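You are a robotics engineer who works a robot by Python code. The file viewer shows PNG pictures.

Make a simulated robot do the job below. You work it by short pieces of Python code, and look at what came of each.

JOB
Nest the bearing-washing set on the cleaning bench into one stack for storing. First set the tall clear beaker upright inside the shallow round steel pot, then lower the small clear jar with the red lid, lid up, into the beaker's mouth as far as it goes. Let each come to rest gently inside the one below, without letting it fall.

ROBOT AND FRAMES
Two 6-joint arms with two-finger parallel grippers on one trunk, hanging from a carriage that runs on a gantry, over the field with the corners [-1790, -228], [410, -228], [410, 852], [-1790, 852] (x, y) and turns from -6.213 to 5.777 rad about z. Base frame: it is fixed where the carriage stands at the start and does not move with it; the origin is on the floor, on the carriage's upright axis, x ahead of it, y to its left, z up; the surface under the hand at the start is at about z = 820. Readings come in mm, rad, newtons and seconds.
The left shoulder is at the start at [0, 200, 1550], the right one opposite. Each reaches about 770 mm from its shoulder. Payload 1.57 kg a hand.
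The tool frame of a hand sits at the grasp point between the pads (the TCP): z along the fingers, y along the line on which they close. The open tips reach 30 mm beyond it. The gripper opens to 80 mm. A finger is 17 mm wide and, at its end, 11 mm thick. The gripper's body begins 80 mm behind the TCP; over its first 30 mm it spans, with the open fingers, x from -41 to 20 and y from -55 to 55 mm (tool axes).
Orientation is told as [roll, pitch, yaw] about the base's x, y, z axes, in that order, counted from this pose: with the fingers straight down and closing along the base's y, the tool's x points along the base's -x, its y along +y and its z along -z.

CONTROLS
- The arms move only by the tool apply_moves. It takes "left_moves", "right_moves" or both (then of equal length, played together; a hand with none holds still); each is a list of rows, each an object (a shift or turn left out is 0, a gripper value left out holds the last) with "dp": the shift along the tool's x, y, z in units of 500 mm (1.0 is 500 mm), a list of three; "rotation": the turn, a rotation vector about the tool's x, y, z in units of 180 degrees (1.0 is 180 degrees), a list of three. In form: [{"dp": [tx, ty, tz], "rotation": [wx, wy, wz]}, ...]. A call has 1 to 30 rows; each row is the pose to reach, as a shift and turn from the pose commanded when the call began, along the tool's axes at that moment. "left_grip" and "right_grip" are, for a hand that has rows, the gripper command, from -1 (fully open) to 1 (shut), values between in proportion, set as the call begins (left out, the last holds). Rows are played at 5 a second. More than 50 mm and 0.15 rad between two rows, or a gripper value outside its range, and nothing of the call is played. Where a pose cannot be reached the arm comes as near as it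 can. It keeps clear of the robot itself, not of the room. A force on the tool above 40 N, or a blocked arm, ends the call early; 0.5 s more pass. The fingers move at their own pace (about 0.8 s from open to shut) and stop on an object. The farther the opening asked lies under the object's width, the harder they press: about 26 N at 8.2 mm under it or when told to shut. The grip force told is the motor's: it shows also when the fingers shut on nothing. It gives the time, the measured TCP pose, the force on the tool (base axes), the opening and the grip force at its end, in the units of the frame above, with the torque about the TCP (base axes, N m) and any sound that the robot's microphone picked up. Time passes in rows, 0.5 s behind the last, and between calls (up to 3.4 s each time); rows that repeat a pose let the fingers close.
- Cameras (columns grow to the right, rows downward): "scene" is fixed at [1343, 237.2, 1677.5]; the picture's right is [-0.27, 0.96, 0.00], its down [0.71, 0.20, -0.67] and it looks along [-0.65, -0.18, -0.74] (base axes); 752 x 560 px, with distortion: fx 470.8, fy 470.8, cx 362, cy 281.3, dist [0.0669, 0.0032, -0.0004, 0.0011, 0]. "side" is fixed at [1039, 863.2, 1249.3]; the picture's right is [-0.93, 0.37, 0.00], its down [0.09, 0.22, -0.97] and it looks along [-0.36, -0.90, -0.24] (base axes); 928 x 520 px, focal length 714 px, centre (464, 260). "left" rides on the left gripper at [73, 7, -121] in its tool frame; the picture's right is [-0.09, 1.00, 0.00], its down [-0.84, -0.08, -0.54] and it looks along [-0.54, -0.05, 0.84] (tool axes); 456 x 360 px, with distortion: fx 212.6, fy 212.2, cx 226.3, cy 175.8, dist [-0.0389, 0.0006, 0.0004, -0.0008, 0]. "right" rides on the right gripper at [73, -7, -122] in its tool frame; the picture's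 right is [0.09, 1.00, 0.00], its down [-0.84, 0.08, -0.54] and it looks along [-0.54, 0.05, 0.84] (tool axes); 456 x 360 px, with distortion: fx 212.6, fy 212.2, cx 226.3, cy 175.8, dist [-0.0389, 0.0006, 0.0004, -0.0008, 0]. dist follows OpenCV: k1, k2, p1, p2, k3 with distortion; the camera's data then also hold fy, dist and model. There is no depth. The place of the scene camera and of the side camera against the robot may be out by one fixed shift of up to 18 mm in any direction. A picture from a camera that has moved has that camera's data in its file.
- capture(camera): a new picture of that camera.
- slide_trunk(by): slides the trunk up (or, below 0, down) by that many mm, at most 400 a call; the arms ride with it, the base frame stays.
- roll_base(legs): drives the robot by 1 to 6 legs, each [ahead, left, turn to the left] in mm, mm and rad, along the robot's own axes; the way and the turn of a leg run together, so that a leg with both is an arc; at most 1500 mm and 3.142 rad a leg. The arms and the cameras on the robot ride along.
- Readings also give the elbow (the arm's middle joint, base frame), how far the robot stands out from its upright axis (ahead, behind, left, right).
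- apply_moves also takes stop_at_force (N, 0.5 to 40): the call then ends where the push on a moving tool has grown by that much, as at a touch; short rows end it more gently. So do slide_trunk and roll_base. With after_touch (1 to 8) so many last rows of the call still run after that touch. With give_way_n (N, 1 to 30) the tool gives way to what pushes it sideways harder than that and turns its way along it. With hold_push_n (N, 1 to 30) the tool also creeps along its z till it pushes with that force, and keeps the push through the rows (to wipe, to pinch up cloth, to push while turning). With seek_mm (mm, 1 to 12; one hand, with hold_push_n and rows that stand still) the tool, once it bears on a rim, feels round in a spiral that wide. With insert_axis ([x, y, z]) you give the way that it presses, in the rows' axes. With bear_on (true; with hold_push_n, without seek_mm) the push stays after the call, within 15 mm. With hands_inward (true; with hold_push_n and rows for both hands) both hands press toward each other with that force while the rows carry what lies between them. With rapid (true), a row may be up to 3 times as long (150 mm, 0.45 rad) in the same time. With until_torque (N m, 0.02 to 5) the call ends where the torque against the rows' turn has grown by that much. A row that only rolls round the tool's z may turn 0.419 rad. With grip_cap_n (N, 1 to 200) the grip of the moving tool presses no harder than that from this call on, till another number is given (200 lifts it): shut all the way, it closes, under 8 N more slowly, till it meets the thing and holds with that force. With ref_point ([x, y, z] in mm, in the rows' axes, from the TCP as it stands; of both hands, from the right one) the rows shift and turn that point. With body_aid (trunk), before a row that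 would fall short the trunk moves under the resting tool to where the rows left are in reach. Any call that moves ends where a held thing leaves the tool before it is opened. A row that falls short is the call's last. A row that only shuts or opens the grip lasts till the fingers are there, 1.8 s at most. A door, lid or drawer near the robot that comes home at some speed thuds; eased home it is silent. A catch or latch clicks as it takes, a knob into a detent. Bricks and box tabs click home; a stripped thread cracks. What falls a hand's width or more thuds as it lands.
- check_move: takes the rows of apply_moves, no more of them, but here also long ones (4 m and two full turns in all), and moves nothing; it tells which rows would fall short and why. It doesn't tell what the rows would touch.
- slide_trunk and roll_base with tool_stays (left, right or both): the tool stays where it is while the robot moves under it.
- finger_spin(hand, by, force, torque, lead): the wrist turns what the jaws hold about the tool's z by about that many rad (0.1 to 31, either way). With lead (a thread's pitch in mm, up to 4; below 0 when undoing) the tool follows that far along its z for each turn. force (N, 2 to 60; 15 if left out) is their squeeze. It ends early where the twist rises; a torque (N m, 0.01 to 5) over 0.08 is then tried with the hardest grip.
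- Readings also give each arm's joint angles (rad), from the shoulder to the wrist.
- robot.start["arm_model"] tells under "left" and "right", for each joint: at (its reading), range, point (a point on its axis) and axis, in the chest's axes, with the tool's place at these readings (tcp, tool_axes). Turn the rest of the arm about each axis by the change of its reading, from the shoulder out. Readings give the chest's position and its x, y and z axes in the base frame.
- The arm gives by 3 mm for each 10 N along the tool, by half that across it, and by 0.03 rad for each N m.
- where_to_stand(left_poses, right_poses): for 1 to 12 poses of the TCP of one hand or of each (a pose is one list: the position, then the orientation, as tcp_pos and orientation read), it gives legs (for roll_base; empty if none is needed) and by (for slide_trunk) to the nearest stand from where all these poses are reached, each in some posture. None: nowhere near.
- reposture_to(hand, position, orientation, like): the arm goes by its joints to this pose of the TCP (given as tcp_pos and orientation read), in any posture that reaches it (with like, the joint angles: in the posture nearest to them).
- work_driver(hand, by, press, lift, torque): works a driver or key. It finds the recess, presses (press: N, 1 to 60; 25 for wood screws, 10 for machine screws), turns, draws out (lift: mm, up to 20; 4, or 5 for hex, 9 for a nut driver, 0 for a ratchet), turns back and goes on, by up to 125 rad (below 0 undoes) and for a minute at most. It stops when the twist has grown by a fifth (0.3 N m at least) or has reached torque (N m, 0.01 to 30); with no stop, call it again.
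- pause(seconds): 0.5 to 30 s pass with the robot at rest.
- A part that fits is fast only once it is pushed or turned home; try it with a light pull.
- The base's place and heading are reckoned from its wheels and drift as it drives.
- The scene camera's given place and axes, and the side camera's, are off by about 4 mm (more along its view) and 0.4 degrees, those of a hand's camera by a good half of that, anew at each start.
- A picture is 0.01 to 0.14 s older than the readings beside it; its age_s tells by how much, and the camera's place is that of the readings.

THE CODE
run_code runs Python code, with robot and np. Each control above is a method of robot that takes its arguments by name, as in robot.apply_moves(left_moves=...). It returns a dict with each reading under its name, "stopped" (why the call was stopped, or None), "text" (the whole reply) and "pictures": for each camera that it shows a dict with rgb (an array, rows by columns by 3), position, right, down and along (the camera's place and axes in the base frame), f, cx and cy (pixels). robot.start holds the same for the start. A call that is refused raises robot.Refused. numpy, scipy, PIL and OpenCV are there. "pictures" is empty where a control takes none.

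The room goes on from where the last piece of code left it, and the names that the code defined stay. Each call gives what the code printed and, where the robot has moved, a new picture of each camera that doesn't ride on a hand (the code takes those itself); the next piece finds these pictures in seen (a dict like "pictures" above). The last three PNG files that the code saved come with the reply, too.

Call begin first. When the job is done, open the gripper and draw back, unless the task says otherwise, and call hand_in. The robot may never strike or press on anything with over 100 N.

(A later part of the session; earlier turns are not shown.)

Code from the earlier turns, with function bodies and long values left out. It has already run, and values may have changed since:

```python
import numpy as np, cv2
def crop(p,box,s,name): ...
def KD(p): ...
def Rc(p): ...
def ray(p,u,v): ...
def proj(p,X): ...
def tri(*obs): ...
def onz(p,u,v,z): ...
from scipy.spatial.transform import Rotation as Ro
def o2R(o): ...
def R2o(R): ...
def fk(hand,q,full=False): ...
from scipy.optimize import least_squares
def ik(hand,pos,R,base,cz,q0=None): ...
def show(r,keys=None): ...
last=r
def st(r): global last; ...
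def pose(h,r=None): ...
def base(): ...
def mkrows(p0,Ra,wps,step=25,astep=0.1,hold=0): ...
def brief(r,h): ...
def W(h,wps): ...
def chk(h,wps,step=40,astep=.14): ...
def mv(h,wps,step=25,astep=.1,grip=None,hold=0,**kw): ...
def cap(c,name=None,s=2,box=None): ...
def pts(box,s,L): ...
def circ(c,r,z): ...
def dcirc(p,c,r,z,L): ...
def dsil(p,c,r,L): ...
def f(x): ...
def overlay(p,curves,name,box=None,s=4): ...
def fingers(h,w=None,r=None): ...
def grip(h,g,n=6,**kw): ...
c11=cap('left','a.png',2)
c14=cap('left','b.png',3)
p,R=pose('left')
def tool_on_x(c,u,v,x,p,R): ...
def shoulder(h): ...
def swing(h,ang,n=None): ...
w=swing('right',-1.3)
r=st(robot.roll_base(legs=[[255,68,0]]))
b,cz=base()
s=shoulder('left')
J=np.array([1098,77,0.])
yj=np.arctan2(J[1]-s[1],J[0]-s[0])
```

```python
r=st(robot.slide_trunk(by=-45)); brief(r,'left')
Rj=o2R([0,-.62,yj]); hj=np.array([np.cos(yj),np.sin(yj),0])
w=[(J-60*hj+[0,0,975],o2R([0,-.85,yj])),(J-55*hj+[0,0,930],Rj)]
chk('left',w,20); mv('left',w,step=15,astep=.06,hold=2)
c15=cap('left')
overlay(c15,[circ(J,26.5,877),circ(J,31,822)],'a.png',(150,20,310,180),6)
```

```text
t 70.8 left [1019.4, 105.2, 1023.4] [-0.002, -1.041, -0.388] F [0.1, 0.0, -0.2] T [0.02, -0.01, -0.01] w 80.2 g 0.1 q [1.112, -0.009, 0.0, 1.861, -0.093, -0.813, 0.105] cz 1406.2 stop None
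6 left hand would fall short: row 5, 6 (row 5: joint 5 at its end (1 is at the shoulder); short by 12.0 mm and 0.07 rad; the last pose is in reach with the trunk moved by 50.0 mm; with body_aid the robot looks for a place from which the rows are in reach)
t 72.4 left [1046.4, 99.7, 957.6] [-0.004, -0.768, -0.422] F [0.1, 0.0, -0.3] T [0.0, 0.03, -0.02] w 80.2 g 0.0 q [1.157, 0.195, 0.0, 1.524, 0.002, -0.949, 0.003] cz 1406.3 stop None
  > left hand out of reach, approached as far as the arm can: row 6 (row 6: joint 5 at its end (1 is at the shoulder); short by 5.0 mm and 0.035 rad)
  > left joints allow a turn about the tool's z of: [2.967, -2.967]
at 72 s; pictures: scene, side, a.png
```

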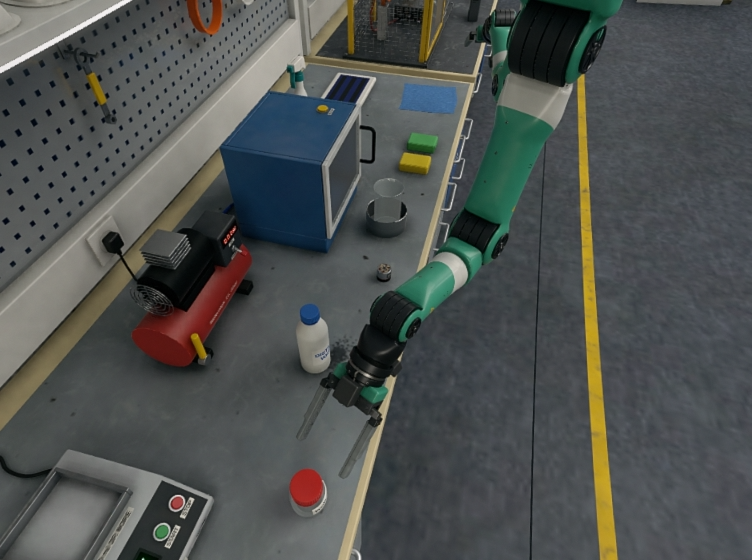

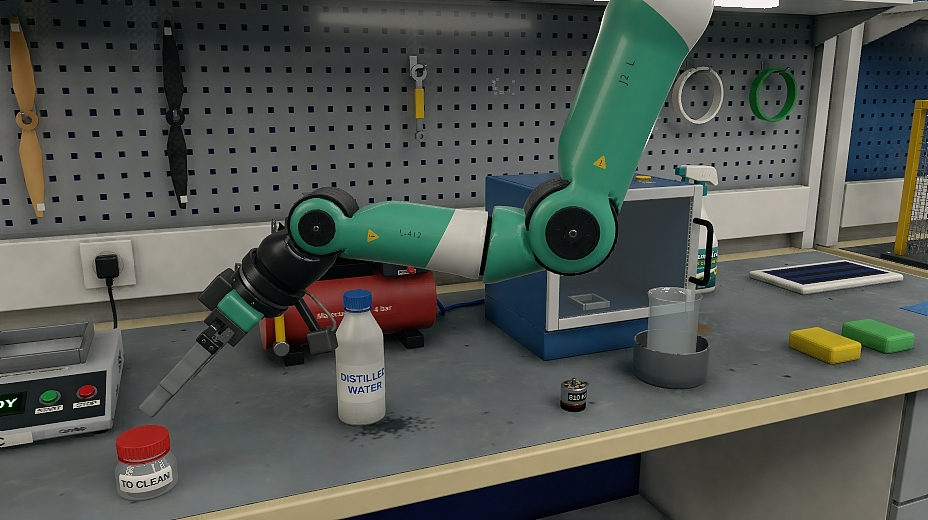

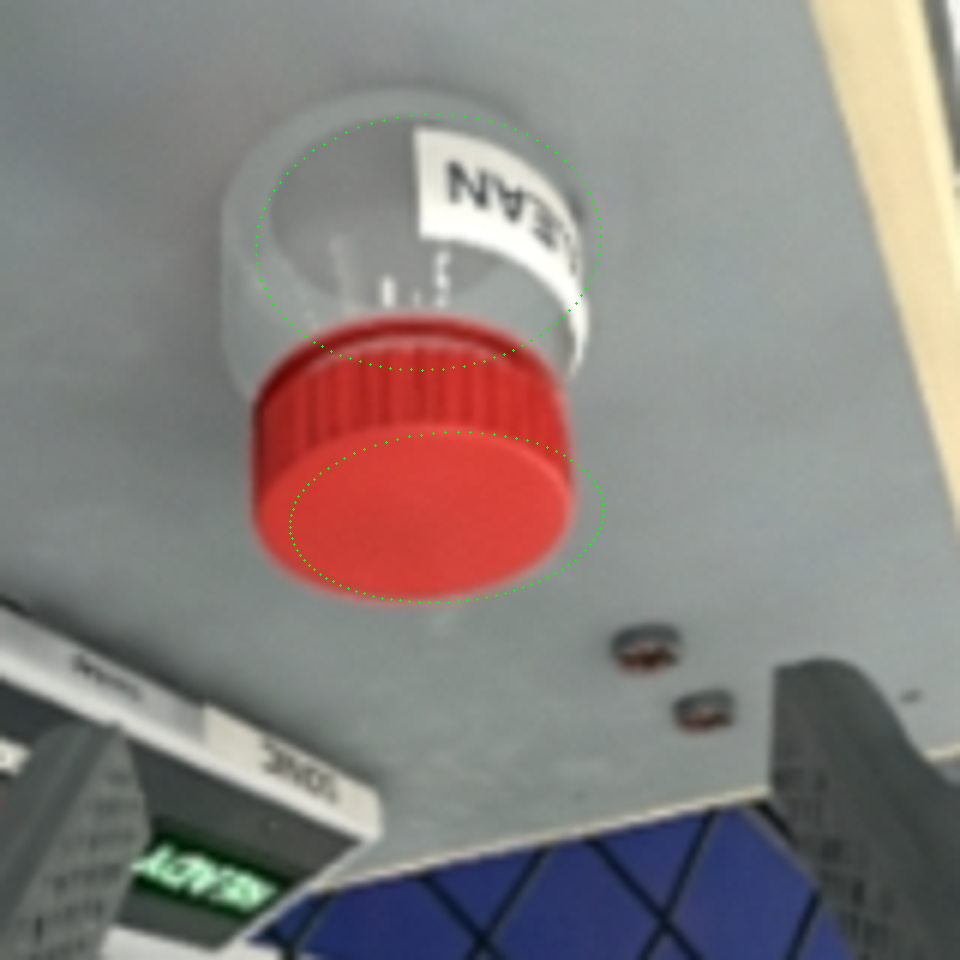

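```python
b15=(150,20)
top15=pts(b15,6,[(254,520),(575,495),(420,425),(410,605),(320,448),(520,440),(310,580),(510,578)])
body15=pts(b15,6,[(221,250),(222,320),(589,320)])
def f(x): return np.r_[dcirc(c15,x[:2],x[2],878,top15),dsil(c15,x[:2],x[3],body15)]
r_=least_squares(f,[1098,77,26.5,31],diff_step=1e-5);print(r_.x.round(1),np.abs(r_.fun).max())
J=np.array([r_.x[0],r_.x[1],0])
w=[(J-25*hj+[0,0,940],o2R([0,-.72,yj])),(J-30*hj+[0,0,920],Rj)]
chk('left',w,20)
mv('left',w,step=10,astep=.04,hold=2)
c16=cap('left','a.png',6,(140,30,310,200))
```

```text
[1092.6   74.2   26.7   31.6] 0.7196756801500469
4 every row is in reach
t 74.3 left [1064.5, 87.1, 918.4] [0.0, -0.622, -0.417] F [0.2, -0.9, 0.1] T [-0.02, -0.01, 0.0] w 80.2 g 0.0 q [1.143, 0.375, 0.0, 1.185, -0.016, -0.939, 0.03] cz 1406.3 stop None
  > left joints allow a turn about the tool's z of: [2.967, -2.967]
at 74 s; pictures: scene, side, a.png
```

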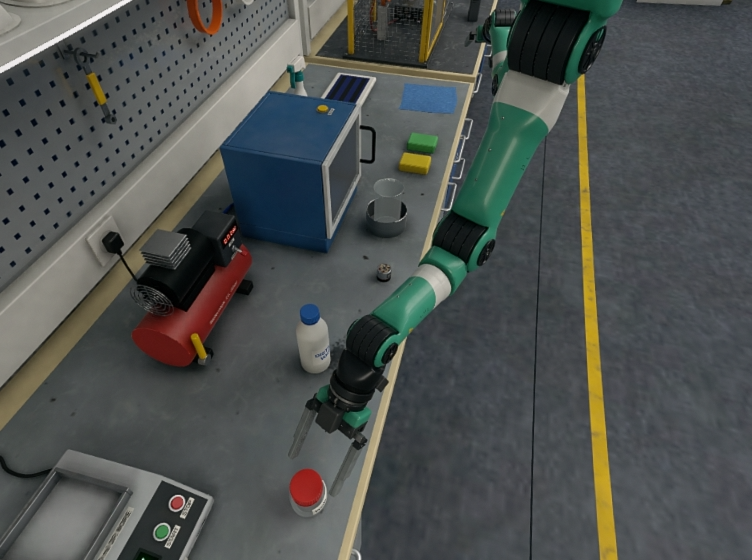

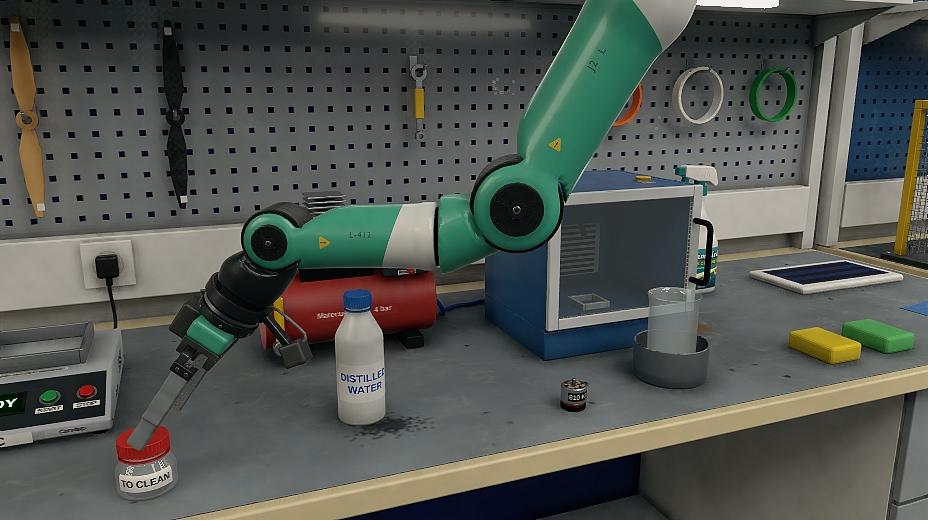

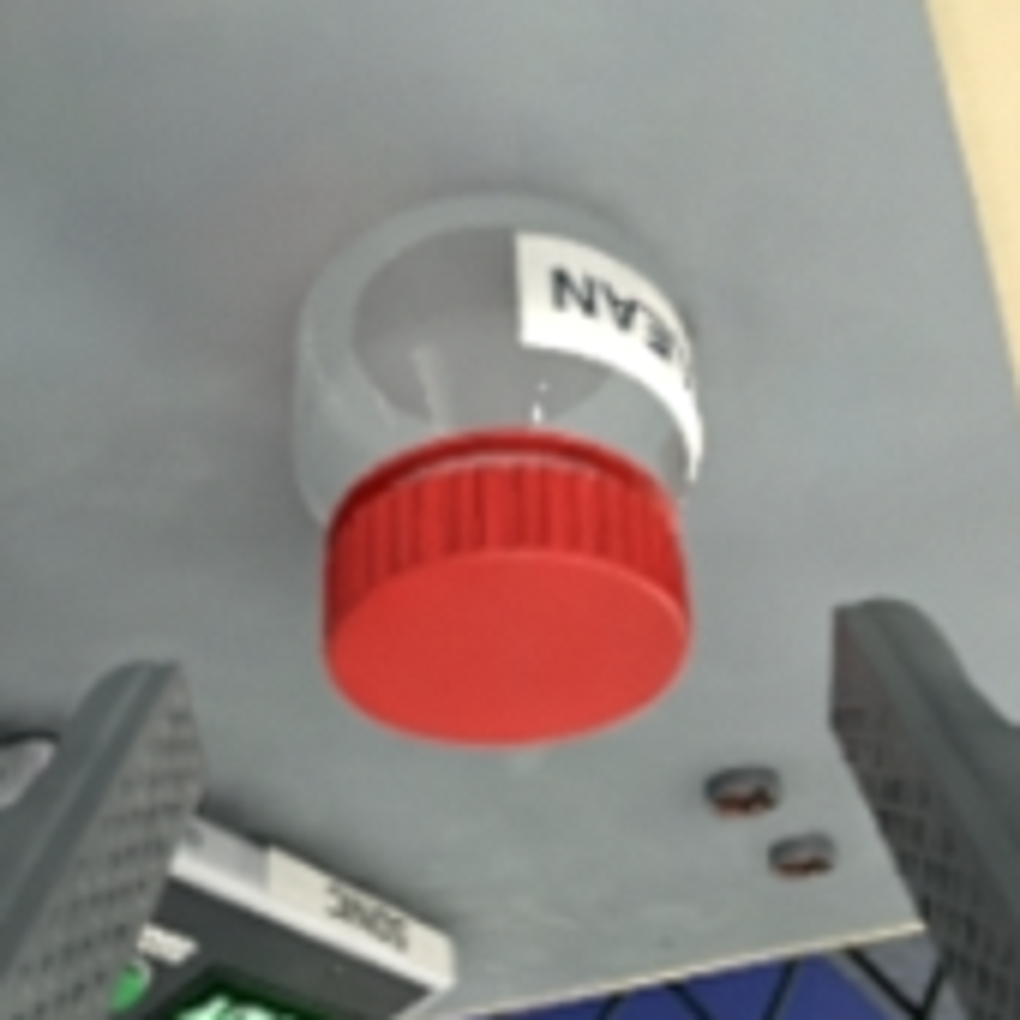

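```python
b16=(140,30)
top16=pts(b16,6,[(322,655),(691,630),(510,549),(495,745),(400,570),(620,565),(390,720),(610,718)])
body16=pts(b16,6,[(293,430),(704,430)])
def f(x): return np.r_[dcirc(c15,x[:2],x[2],x[4],top15),dsil(c15,x[:2],x[3],body15),dcirc(c16,x[:2],x[2],x[4],top16),dsil(c16,x[:2],x[3],body16)]
r_=least_squares(f,[1093,74,26.5,31,878],diff_step=1e-5);print(r_.x.round(1),np.abs(r_.fun).max())
S4=cap('scene');Sd4=cap('side')
overlay(S4,fingers('left')+[circ(r_.x[:2],r_.x[2],r_.x[4])],'a.png',(270,400,380,525),8)
overlay(Sd4,fingers('left')+[circ(r_.x[:2],r_.x[2],r_.x[4])],'b.png',(100,370,220,510),7)
```

```text
[1117.3   60.5   30.9   36.8  860.5] 1.3023286063197141
at 74 s; pictures: a.png, b.png
```

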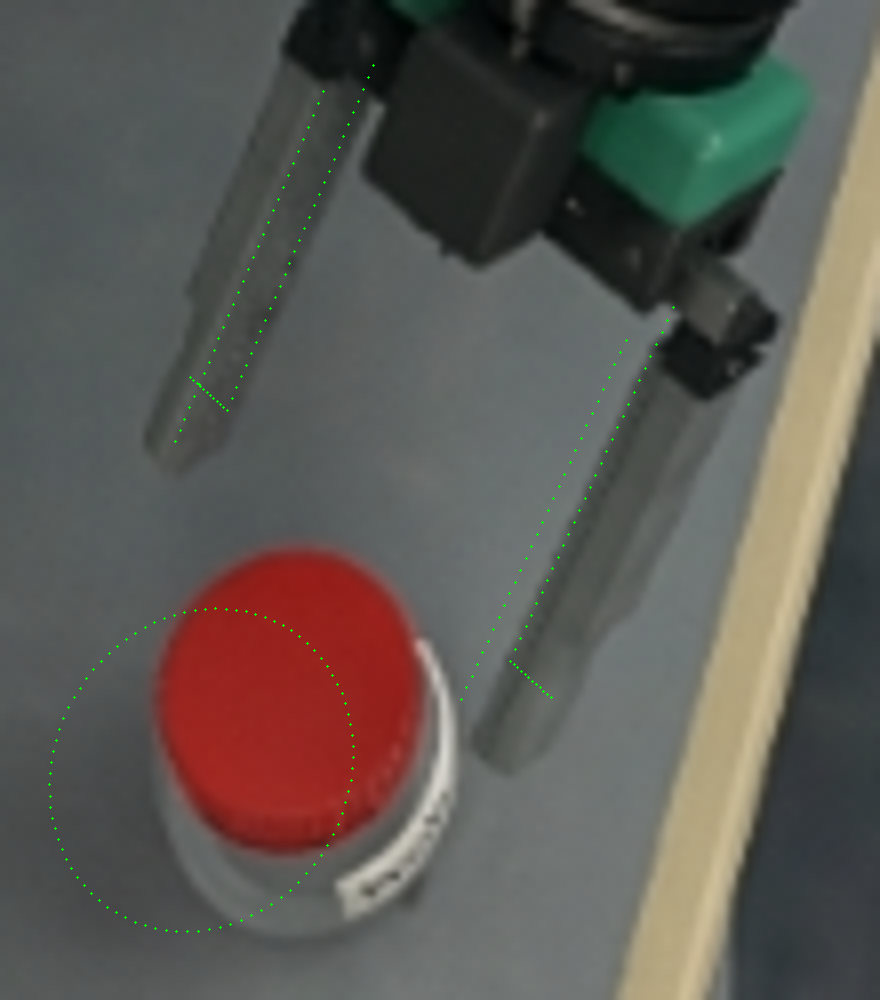

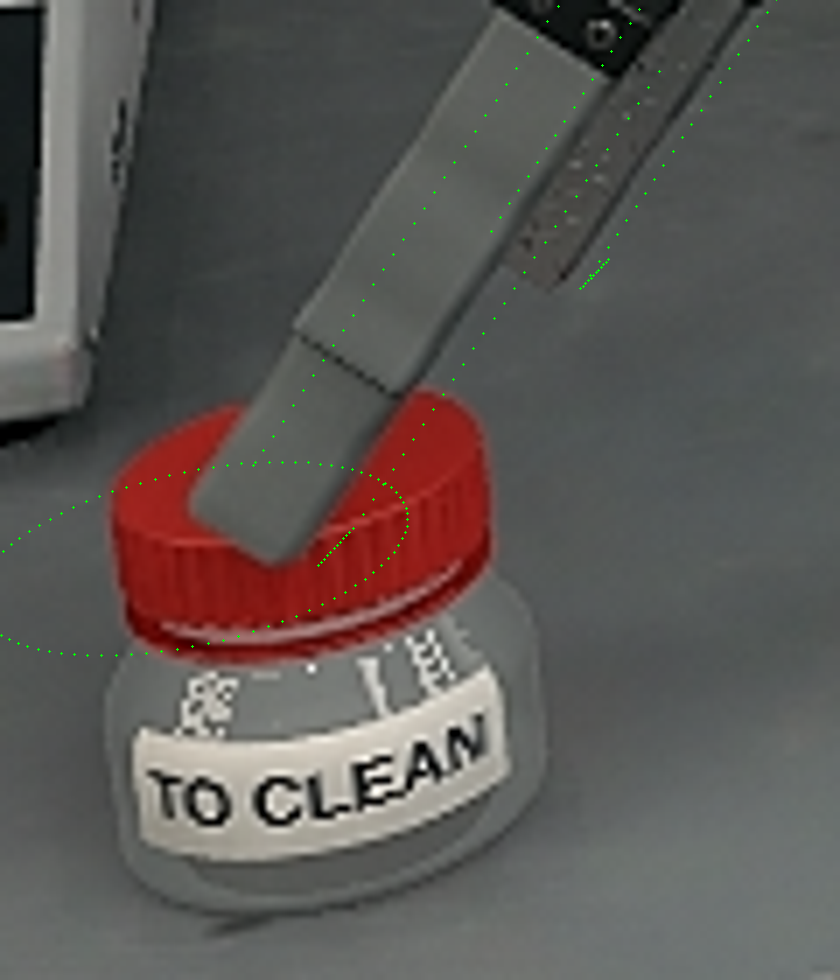

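```python
def f(x): return np.r_[dcirc(c16,x[:2],26.6,x[2],top16),dsil(c16,x[:2],x[3],body16)]
r_=least_squares(f,[1093,74,878,31],diff_step=1e-5);print(r_.x.round(1),np.abs(r_.fun).max())
p,R=pose('left')
tipc=tri((S4,270+508/8,400+742/8),(Sd4,100+238/7,370+530/7))
print('tip seen',tipc,'model',(p+R@[0,40.1+7,30]).round(1))
print('jar',tri((S4,270+290/8,400+680/8),(Sd4,100+301/7,370+465/7)))
```

```text
[1093.    72.2  876.6   32.1] 0.6270859171652338
tip seen (array([1105.9,  124.3,  893.9]), [0.7, 0.7]) model [1099.6  123.1  894. ]
jar (array([1101.1,   75.5,  879.3]), [1.5, 1.5])
at 74 s; pictures: none, as the robot has not moved
```

```python
Jt=np.array([1094.0,73.3,878.5])
Gj=Jt+[0,0,-3]-21*Rj[:,2]; print(Gj)
chk('left',[(Gj+[0,0,20],Rj),(Gj,Rj)],20)
mv('left',[(Gj+[0,0,20],Rj),(Gj,Rj)],step=4,stop_at_force=4,hold=2)
c17=cap('left','c.png',6,(140,60,310,220));S4=cap('scene','a.png',8,(270,420,380,525));Sd4=cap('side','b.png',7,(90,390,210,510))
```

```text
[1082.85811908   78.27402342  892.59144759]
3 every row is in reach
t 77.1 left [1083.2, 77.5, 893.4] [0.004, -0.617, -0.426] F [0.0, -0.2, 1.0] T [0.01, 0.02, 0.01] w 80.2 g 0.1 q [1.143, 0.501, 0.0, 0.86, -0.019, -0.744, 0.024] cz 1406.3 stop None
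  > left joints allow a turn about the tool's z of: [2.967, -2.967]
at 77 s; pictures: scene, side, c.png, a.png, b.png
```

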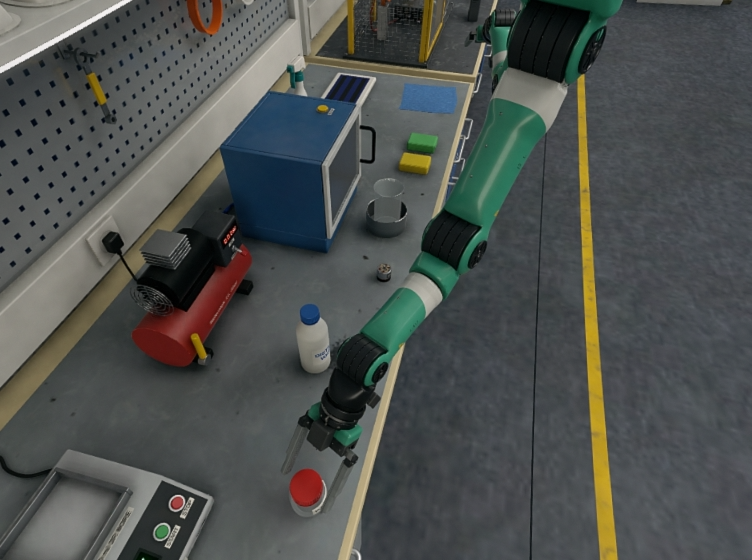

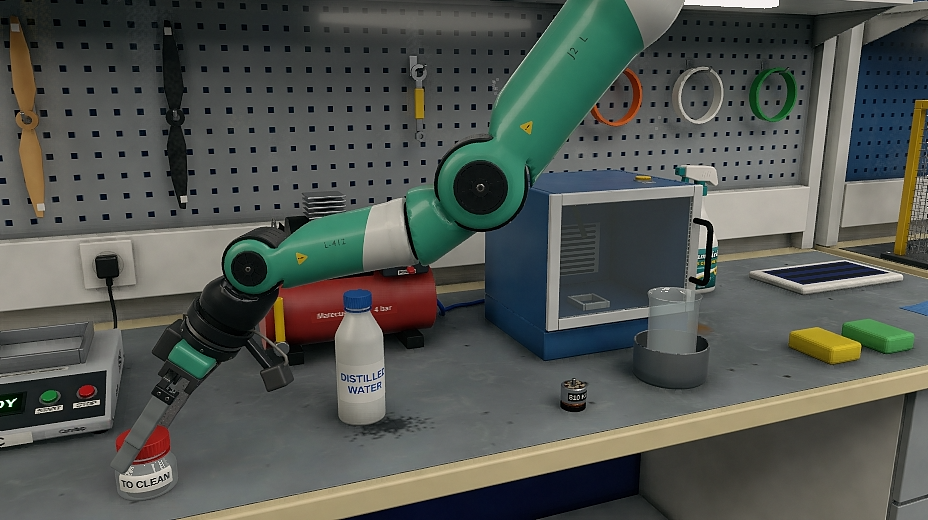

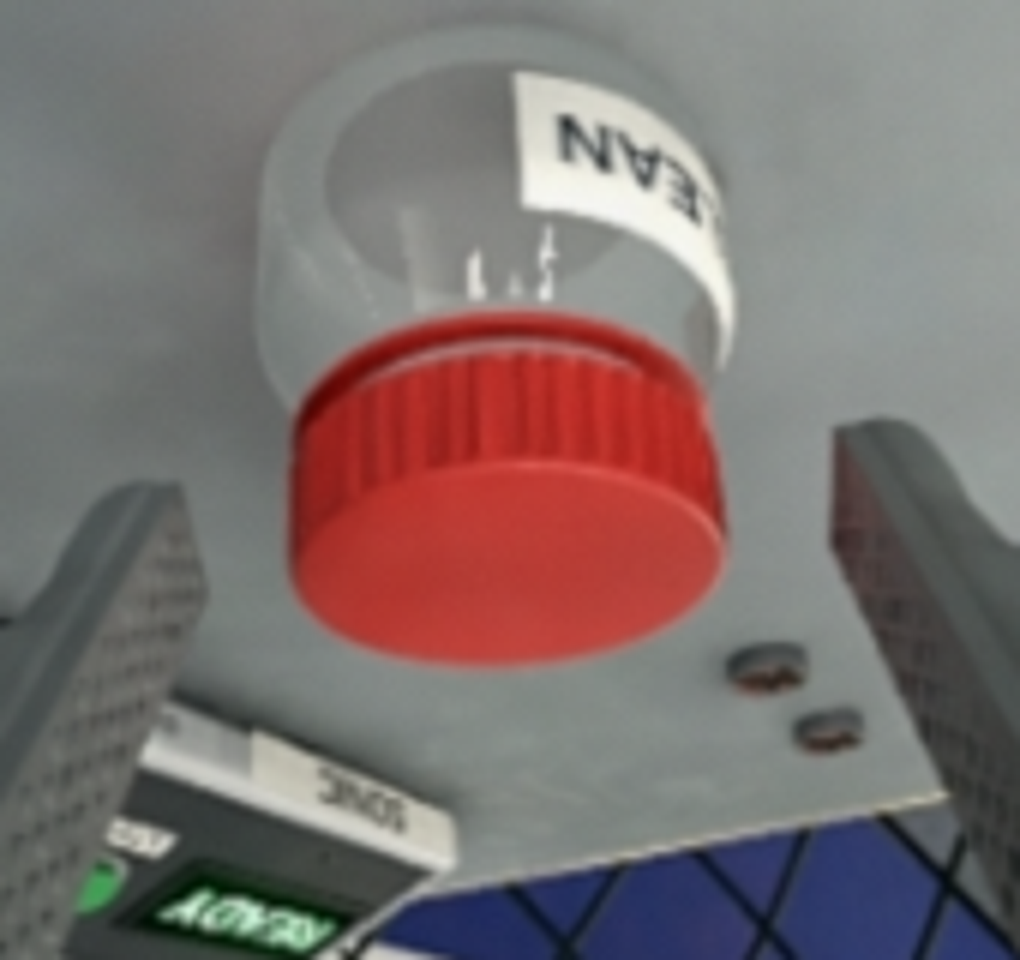

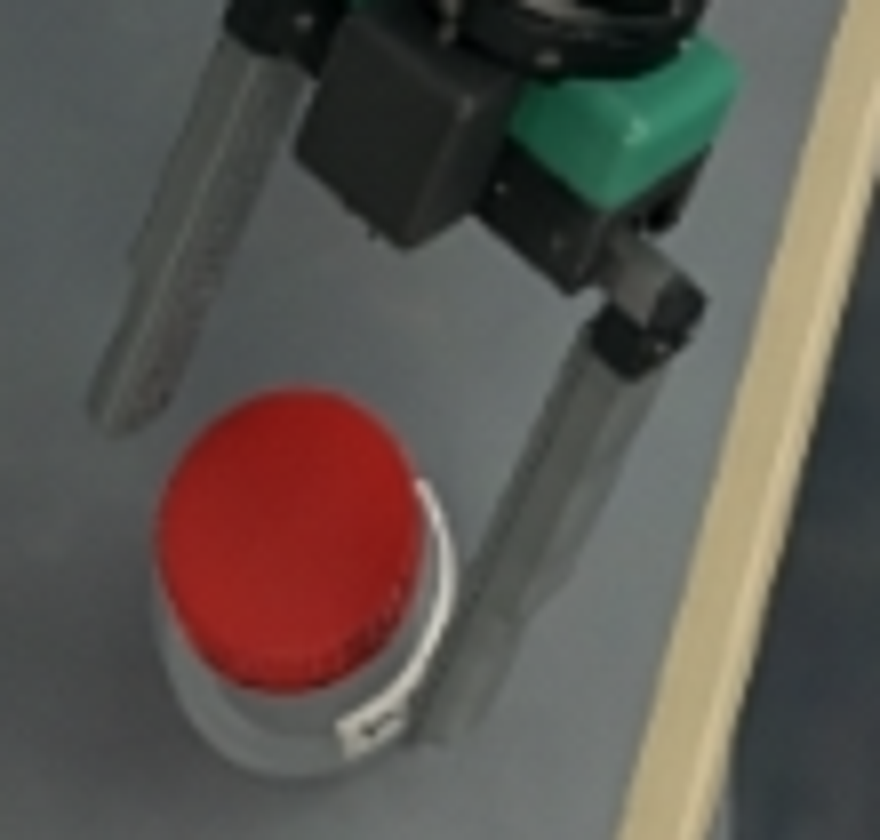

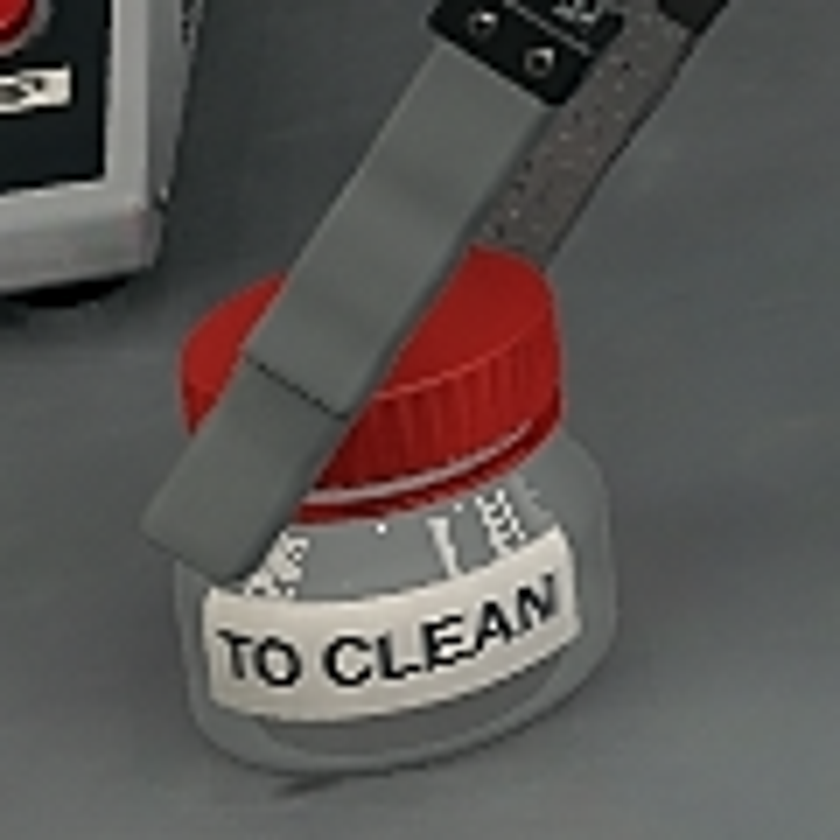

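```python
r=chk('left',[(Gj-[0,0,26],Rj)],10)
if 'every row' in r['text']:
    mv('left',[(Gj-[0,0,26],Rj)],step=4,stop_at_force=4,hold=2)
    grip('left',1,n=8,grip_cap_n=10)
    cap('left','a.png',6,(140,60,310,240))
    grip('left',-1,n=4)
    mv('left',[(Gj,Rj)],step=5,hold=2)
    c18=cap('left','b.png',6,(140,60,310,240))
```

```text
3 every row is in reach
t 79.1 left [1081.9, 77.9, 866.1] [-0.001, -0.622, -0.414] F [-0.1, 0.2, 0.2] T [-0.02, -0.01, 0.04] w 80.2 g 0.0 q [1.143, 0.562, 0.0, 0.637, -0.023, -0.578, 0.04] cz 1406.4 stop None
  > left joints allow a turn about the tool's z of: [2.967, -2.967]
t 82.1 left [1081.7, 78.4, 866.0] [-0.003, -0.622, -0.414] F [-0.9, 0.0, -0.9] T [0.01, -0.01, 0.01] w 60.7 g 9.7 q [1.143, 0.559, 0.0, 0.642, -0.021, -0.579, 0.038] cz 1406.4 stop None
  > left joints allow a turn about the tool's z of: [2.967, -2.967]
t 83.3 left [1081.7, 78.4, 866.0] [-0.003, -0.622, -0.414] F [0.1, -0.1, -0.7] T [0.0, -0.01, -0.03] w 80.1 g 0.1 q [1.143, 0.559, 0.0, 0.642, -0.021, -0.579, 0.038] cz 1406.4 stop None
  > left joints allow a turn about the tool's z of: [2.967, -2.967]
t 85.3 left [1083.1, 78.7, 893.1] [-0.003, -0.619, -0.422] F [0.1, 0.0, 0.2] T [-0.01, 0.01, 0.01] w 80.1 g 0.0 q [1.15, 0.492, 0.0, 0.885, -0.005, -0.757, 0.012] cz 1406.4 stop None
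  > left joints allow a turn about the tool's z of: [2.967, -2.967]
at 85 s; pictures: scene, side, a.png, b.png
```

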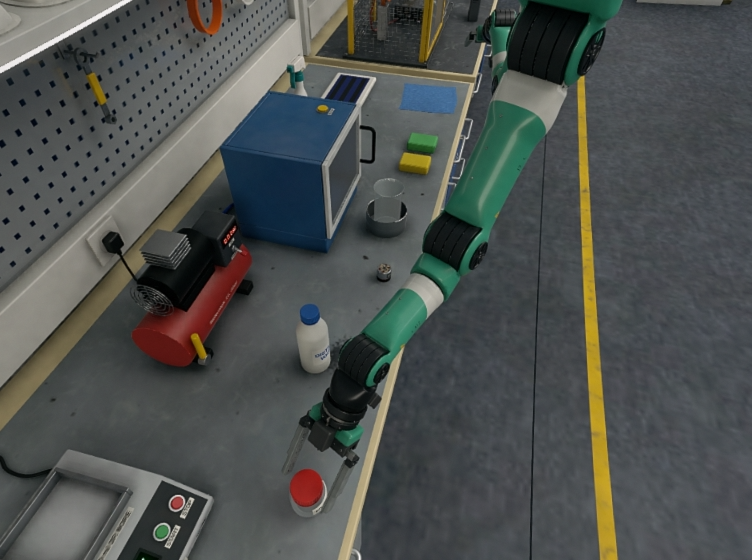

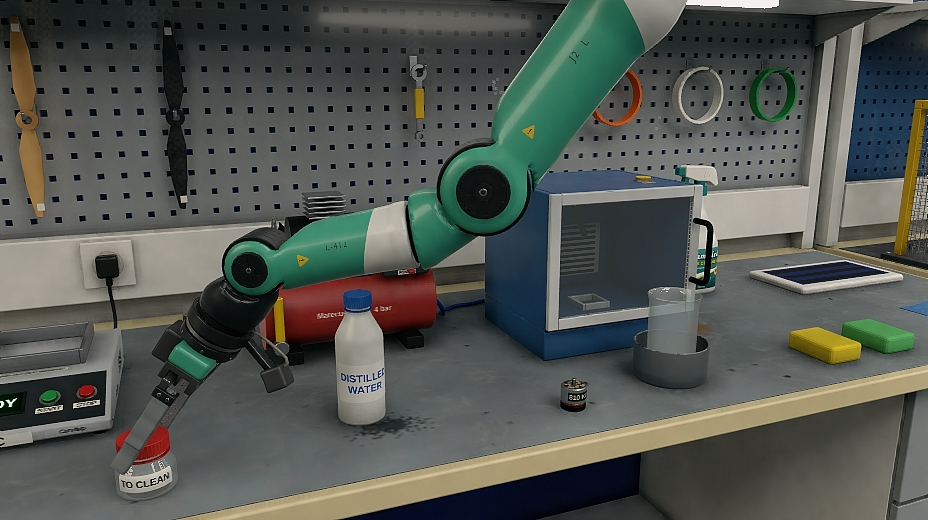

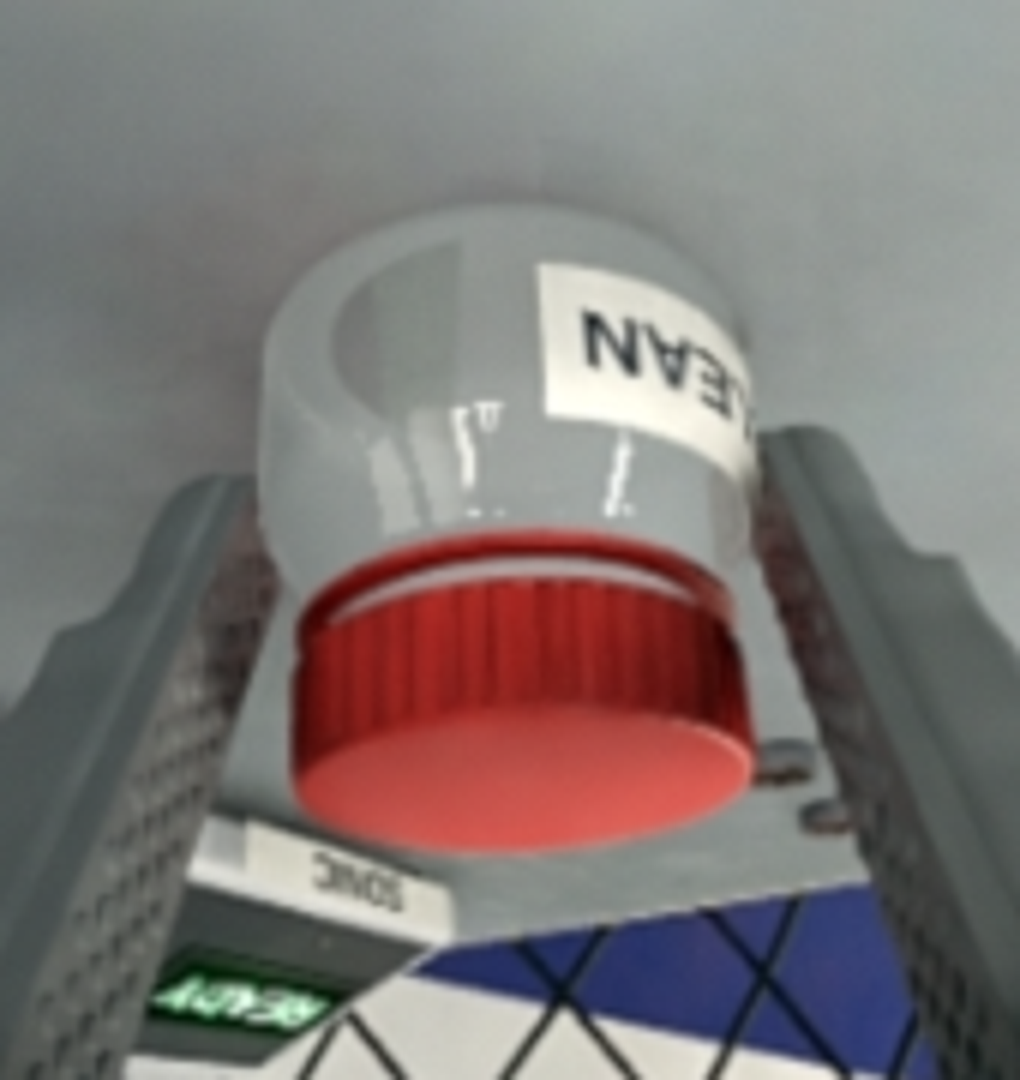

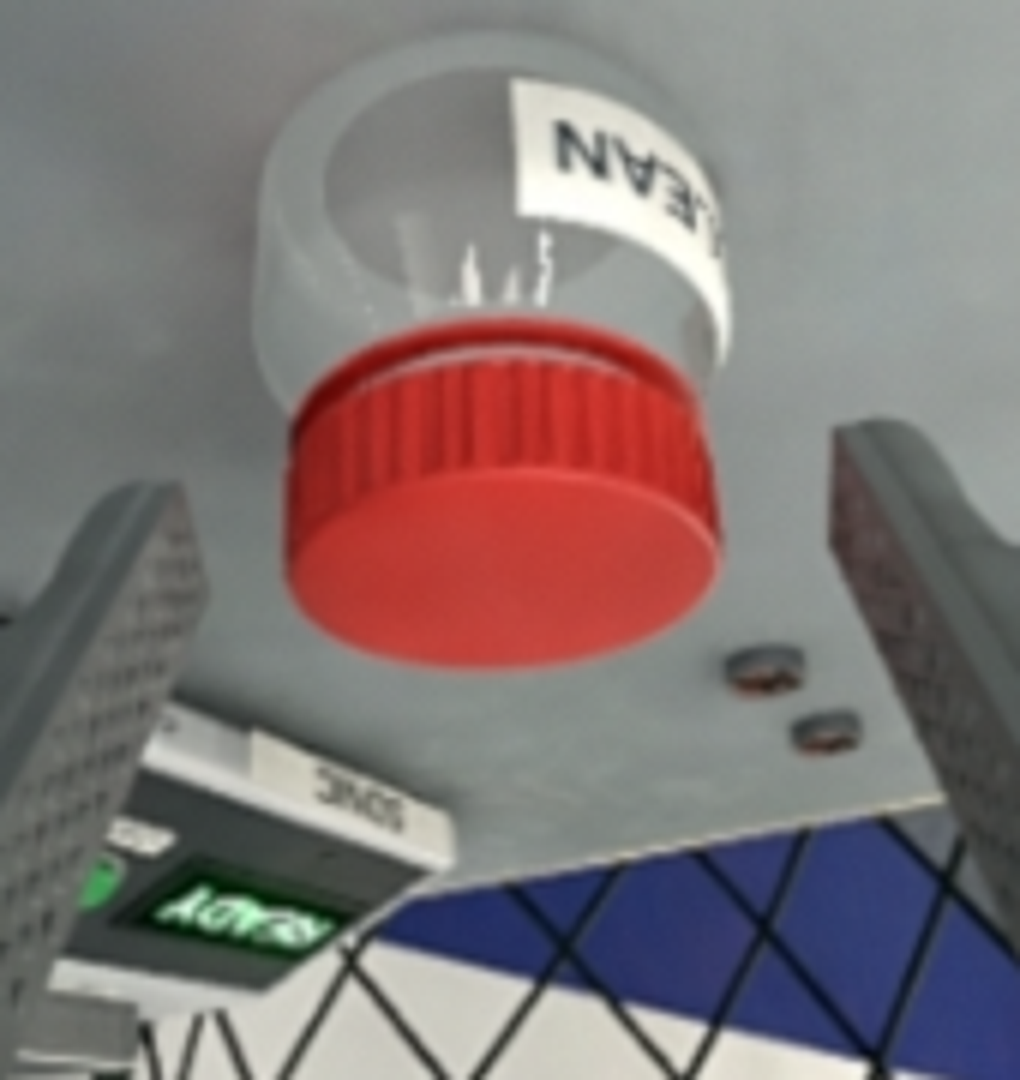

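```python
r=st(robot.pause(seconds=2)); brief(r,'left')
grip('left',1,n=8,grip_cap_n=22)
pj,Rjj=pose('left')
c19=cap('left','a.png',6,(140,50,310,220))
mv('left',[(pj+[0,0,25],Rjj)],step=5,hold=2)
r=st(robot.pause(seconds=2)); brief(r,'left')
c20=cap('left','b.png',6,(140,50,310,220)); Sd4=cap('side','c.png',7,(90,370,210,510))
```

```text
t 87.3 left [1083.3, 78.7, 893.2] [-0.003, -0.619, -0.422] F [0.2, 0.4, 0.2] T [0.0, -0.01, -0.01] w 80.1 g 0.1 q [1.15, 0.492, 0.0, 0.885, -0.003, -0.757, 0.01] cz 1406.4 stop None
t 90.0 left [1083.3, 78.7, 893.2] [-0.002, -0.618, -0.425] F [0.1, -0.1, 0.6] T [0.07, -0.01, 0.03] w 51.3 g 20.6 q [1.15, 0.492, 0.0, 0.885, -0.005, -0.757, 0.012] cz 1406.4 stop None
  > left joints allow a turn about the tool's z of: [2.967, -2.967]
t 91.6 left [1082.9, 79.7, 918.2] [-0.003, -0.618, -0.425] F [-0.3, -0.6, -0.7] T [-0.01, 0.01, 0.0] w 51.3 g 20.6 q [1.148, 0.463, 0.0, 1.045, -0.005, -0.888, 0.012] cz 1406.4 stop None
  > left joints allow a turn about the tool's z of: [2.967, -2.967]
t 93.6 left [1083.0, 79.8, 918.3] [-0.003, -0.62, -0.422] F [0.8, 0.0, 0.2] T [-0.02, -0.01, 0.0] w 51.3 g 20.2 q [1.148, 0.463, 0.0, 1.045, -0.005, -0.888, 0.012] cz 1406.4 stop None
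at 94 s; pictures: scene, side, a.png, b.png, c.png
```

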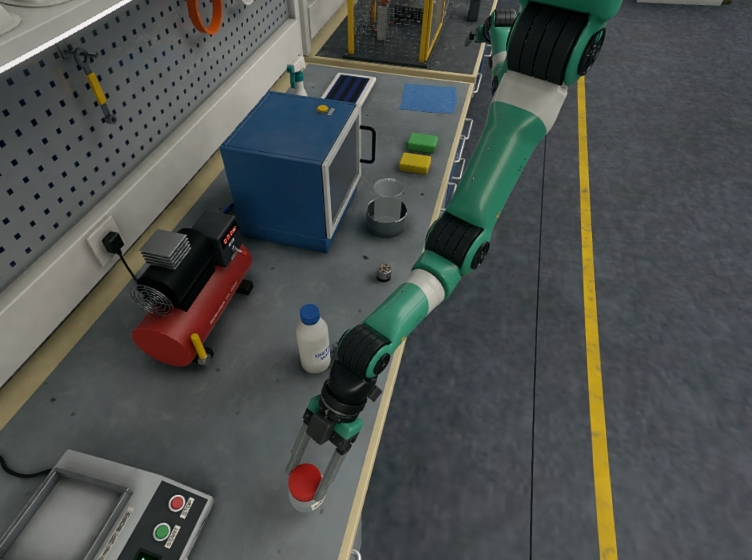

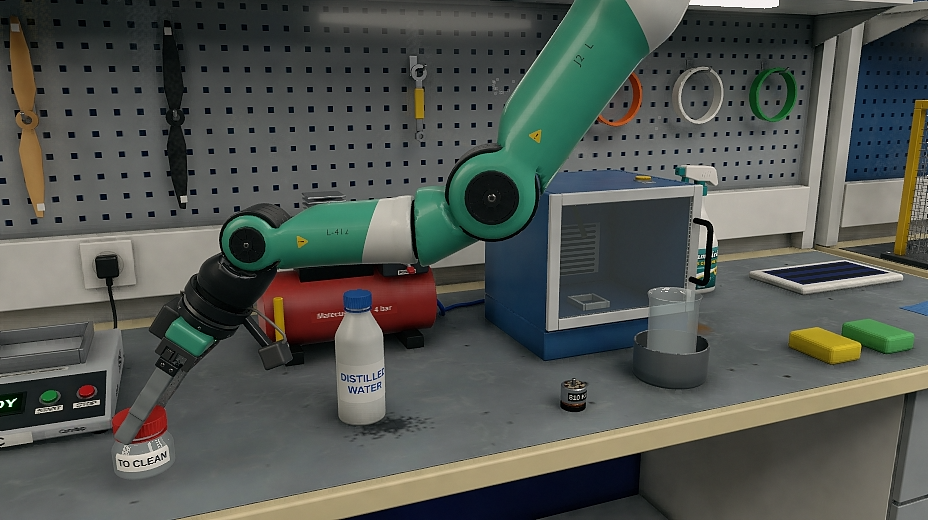

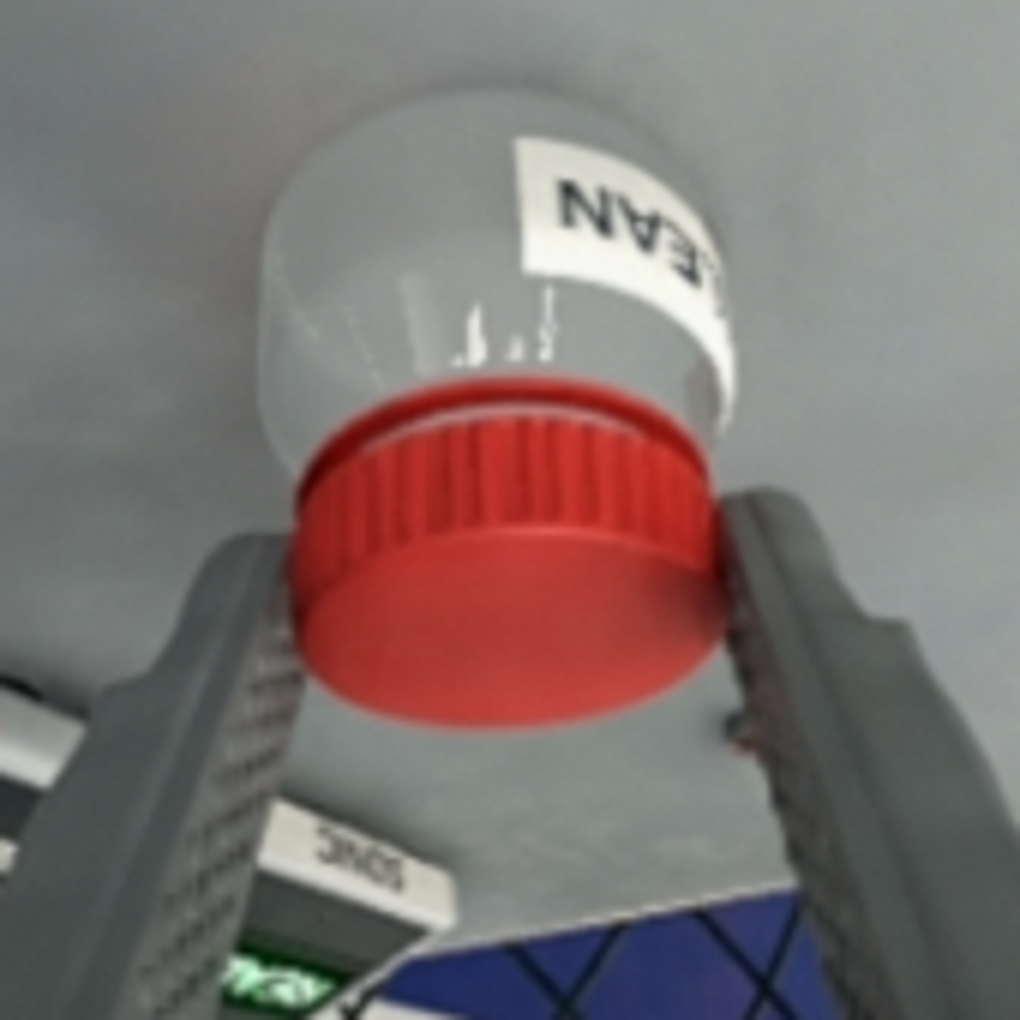

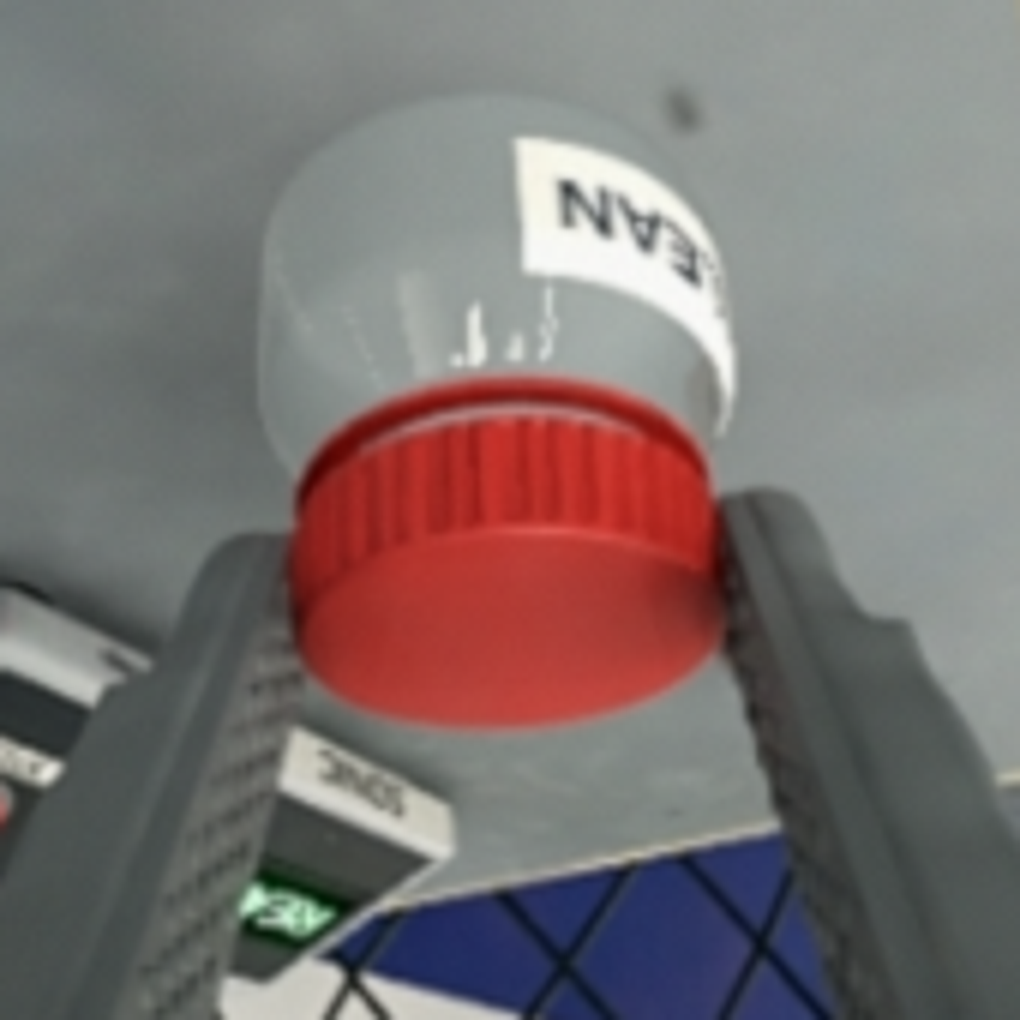

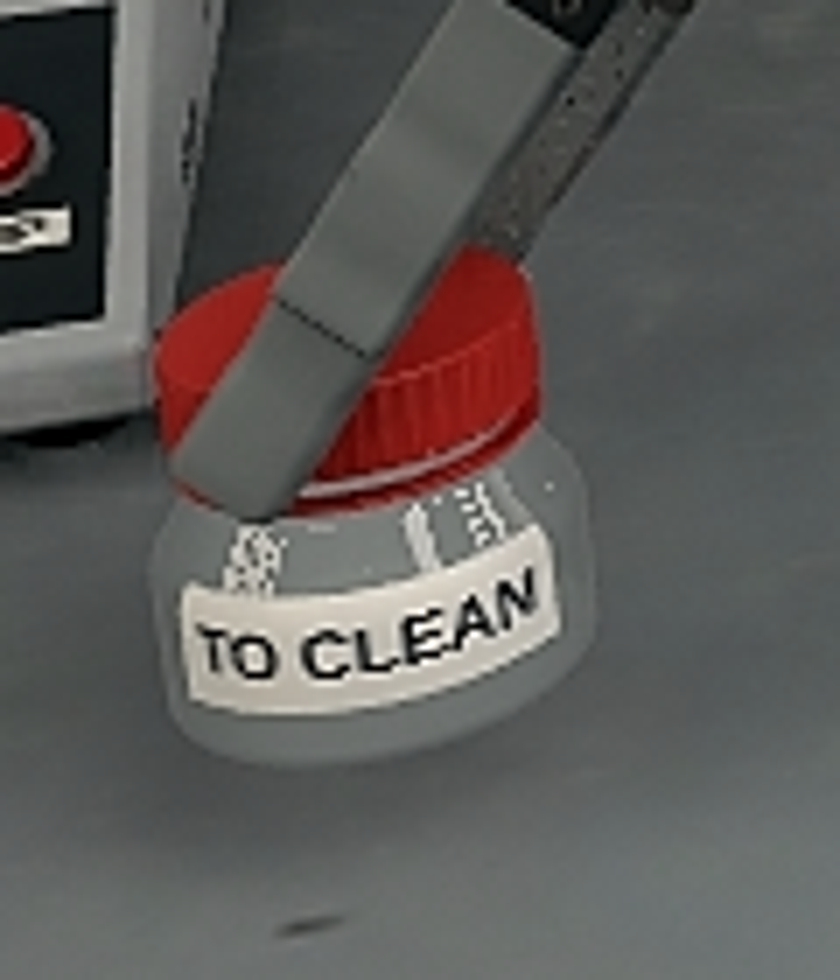

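```python
jar_top_t=Rjj.T@(Jt-pj); jar_ax_t=Rjj.T@np.array([0,0,1.]); print(jar_top_t,jar_ax_t)
r=st(robot.slide_trunk(by=170)); brief(r,'left')
r=st(robot.roll_base(legs=[[-250,-68,0]])); brief(r,'left'); print(base())
s=shoulder('left'); yb=np.arctan2(39-s[1],372-s[0]); print(s,yb,np.hypot(39-s[1],372-s[0]))
w=swing('left',yb-last['left_orientation'][2],28); r=chk('left',w,45)
if 'every row' in r['text']: mv('left',w,step=45,astep=.14)
c21=cap('left','a.png',3)
```

```text
[-1.24253106 -0.46993729 18.92023455] [-0.57940624 -0.00163008 -0.81503727]
t 96.1 left [1083.2, 79.3, 1087.6] [-0.003, -0.62, -0.422] F [0.5, 0.3, -0.8] T [0.0, 0.02, -0.02] w 51.3 g 20.6 q [1.148, 0.459, 0.0, 1.052, -0.005, -0.892, 0.012] cz 1575.1 stop None
t 105.5 left [1018.1, 330.4, 1088.0] [-0.002, -0.619, -0.425] F [-1.0, -0.5, 0.5] T [-0.04, 0.03, 0.04] w 51.3 g 20.7 q [1.148, 0.459, 0.0, 1.056, -0.005, -0.895, 0.012] cz 1574.3 stop None
([334.3, 556.9, -1.579], 1574.3)
[ 533.89328347  555.2625652  1574.3       ] -1.874671276304245 541.0512650897373
28 every row is in reach
t 111.8 left [367.7, 45.5, 1088.0] [-0.001, -0.621, -1.873] F [0.1, -0.1, -0.1] T [0.0, -0.04, -0.01] w 51.3 g 20.8 q [-0.319, 0.483, 0.0, 1.014, -0.021, -0.876, 0.038] cz 1574.3 stop None
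  > left joints allow a turn about the tool's z of: [2.967, -2.967]
at 112 s; pictures: scene, side, a.png
```

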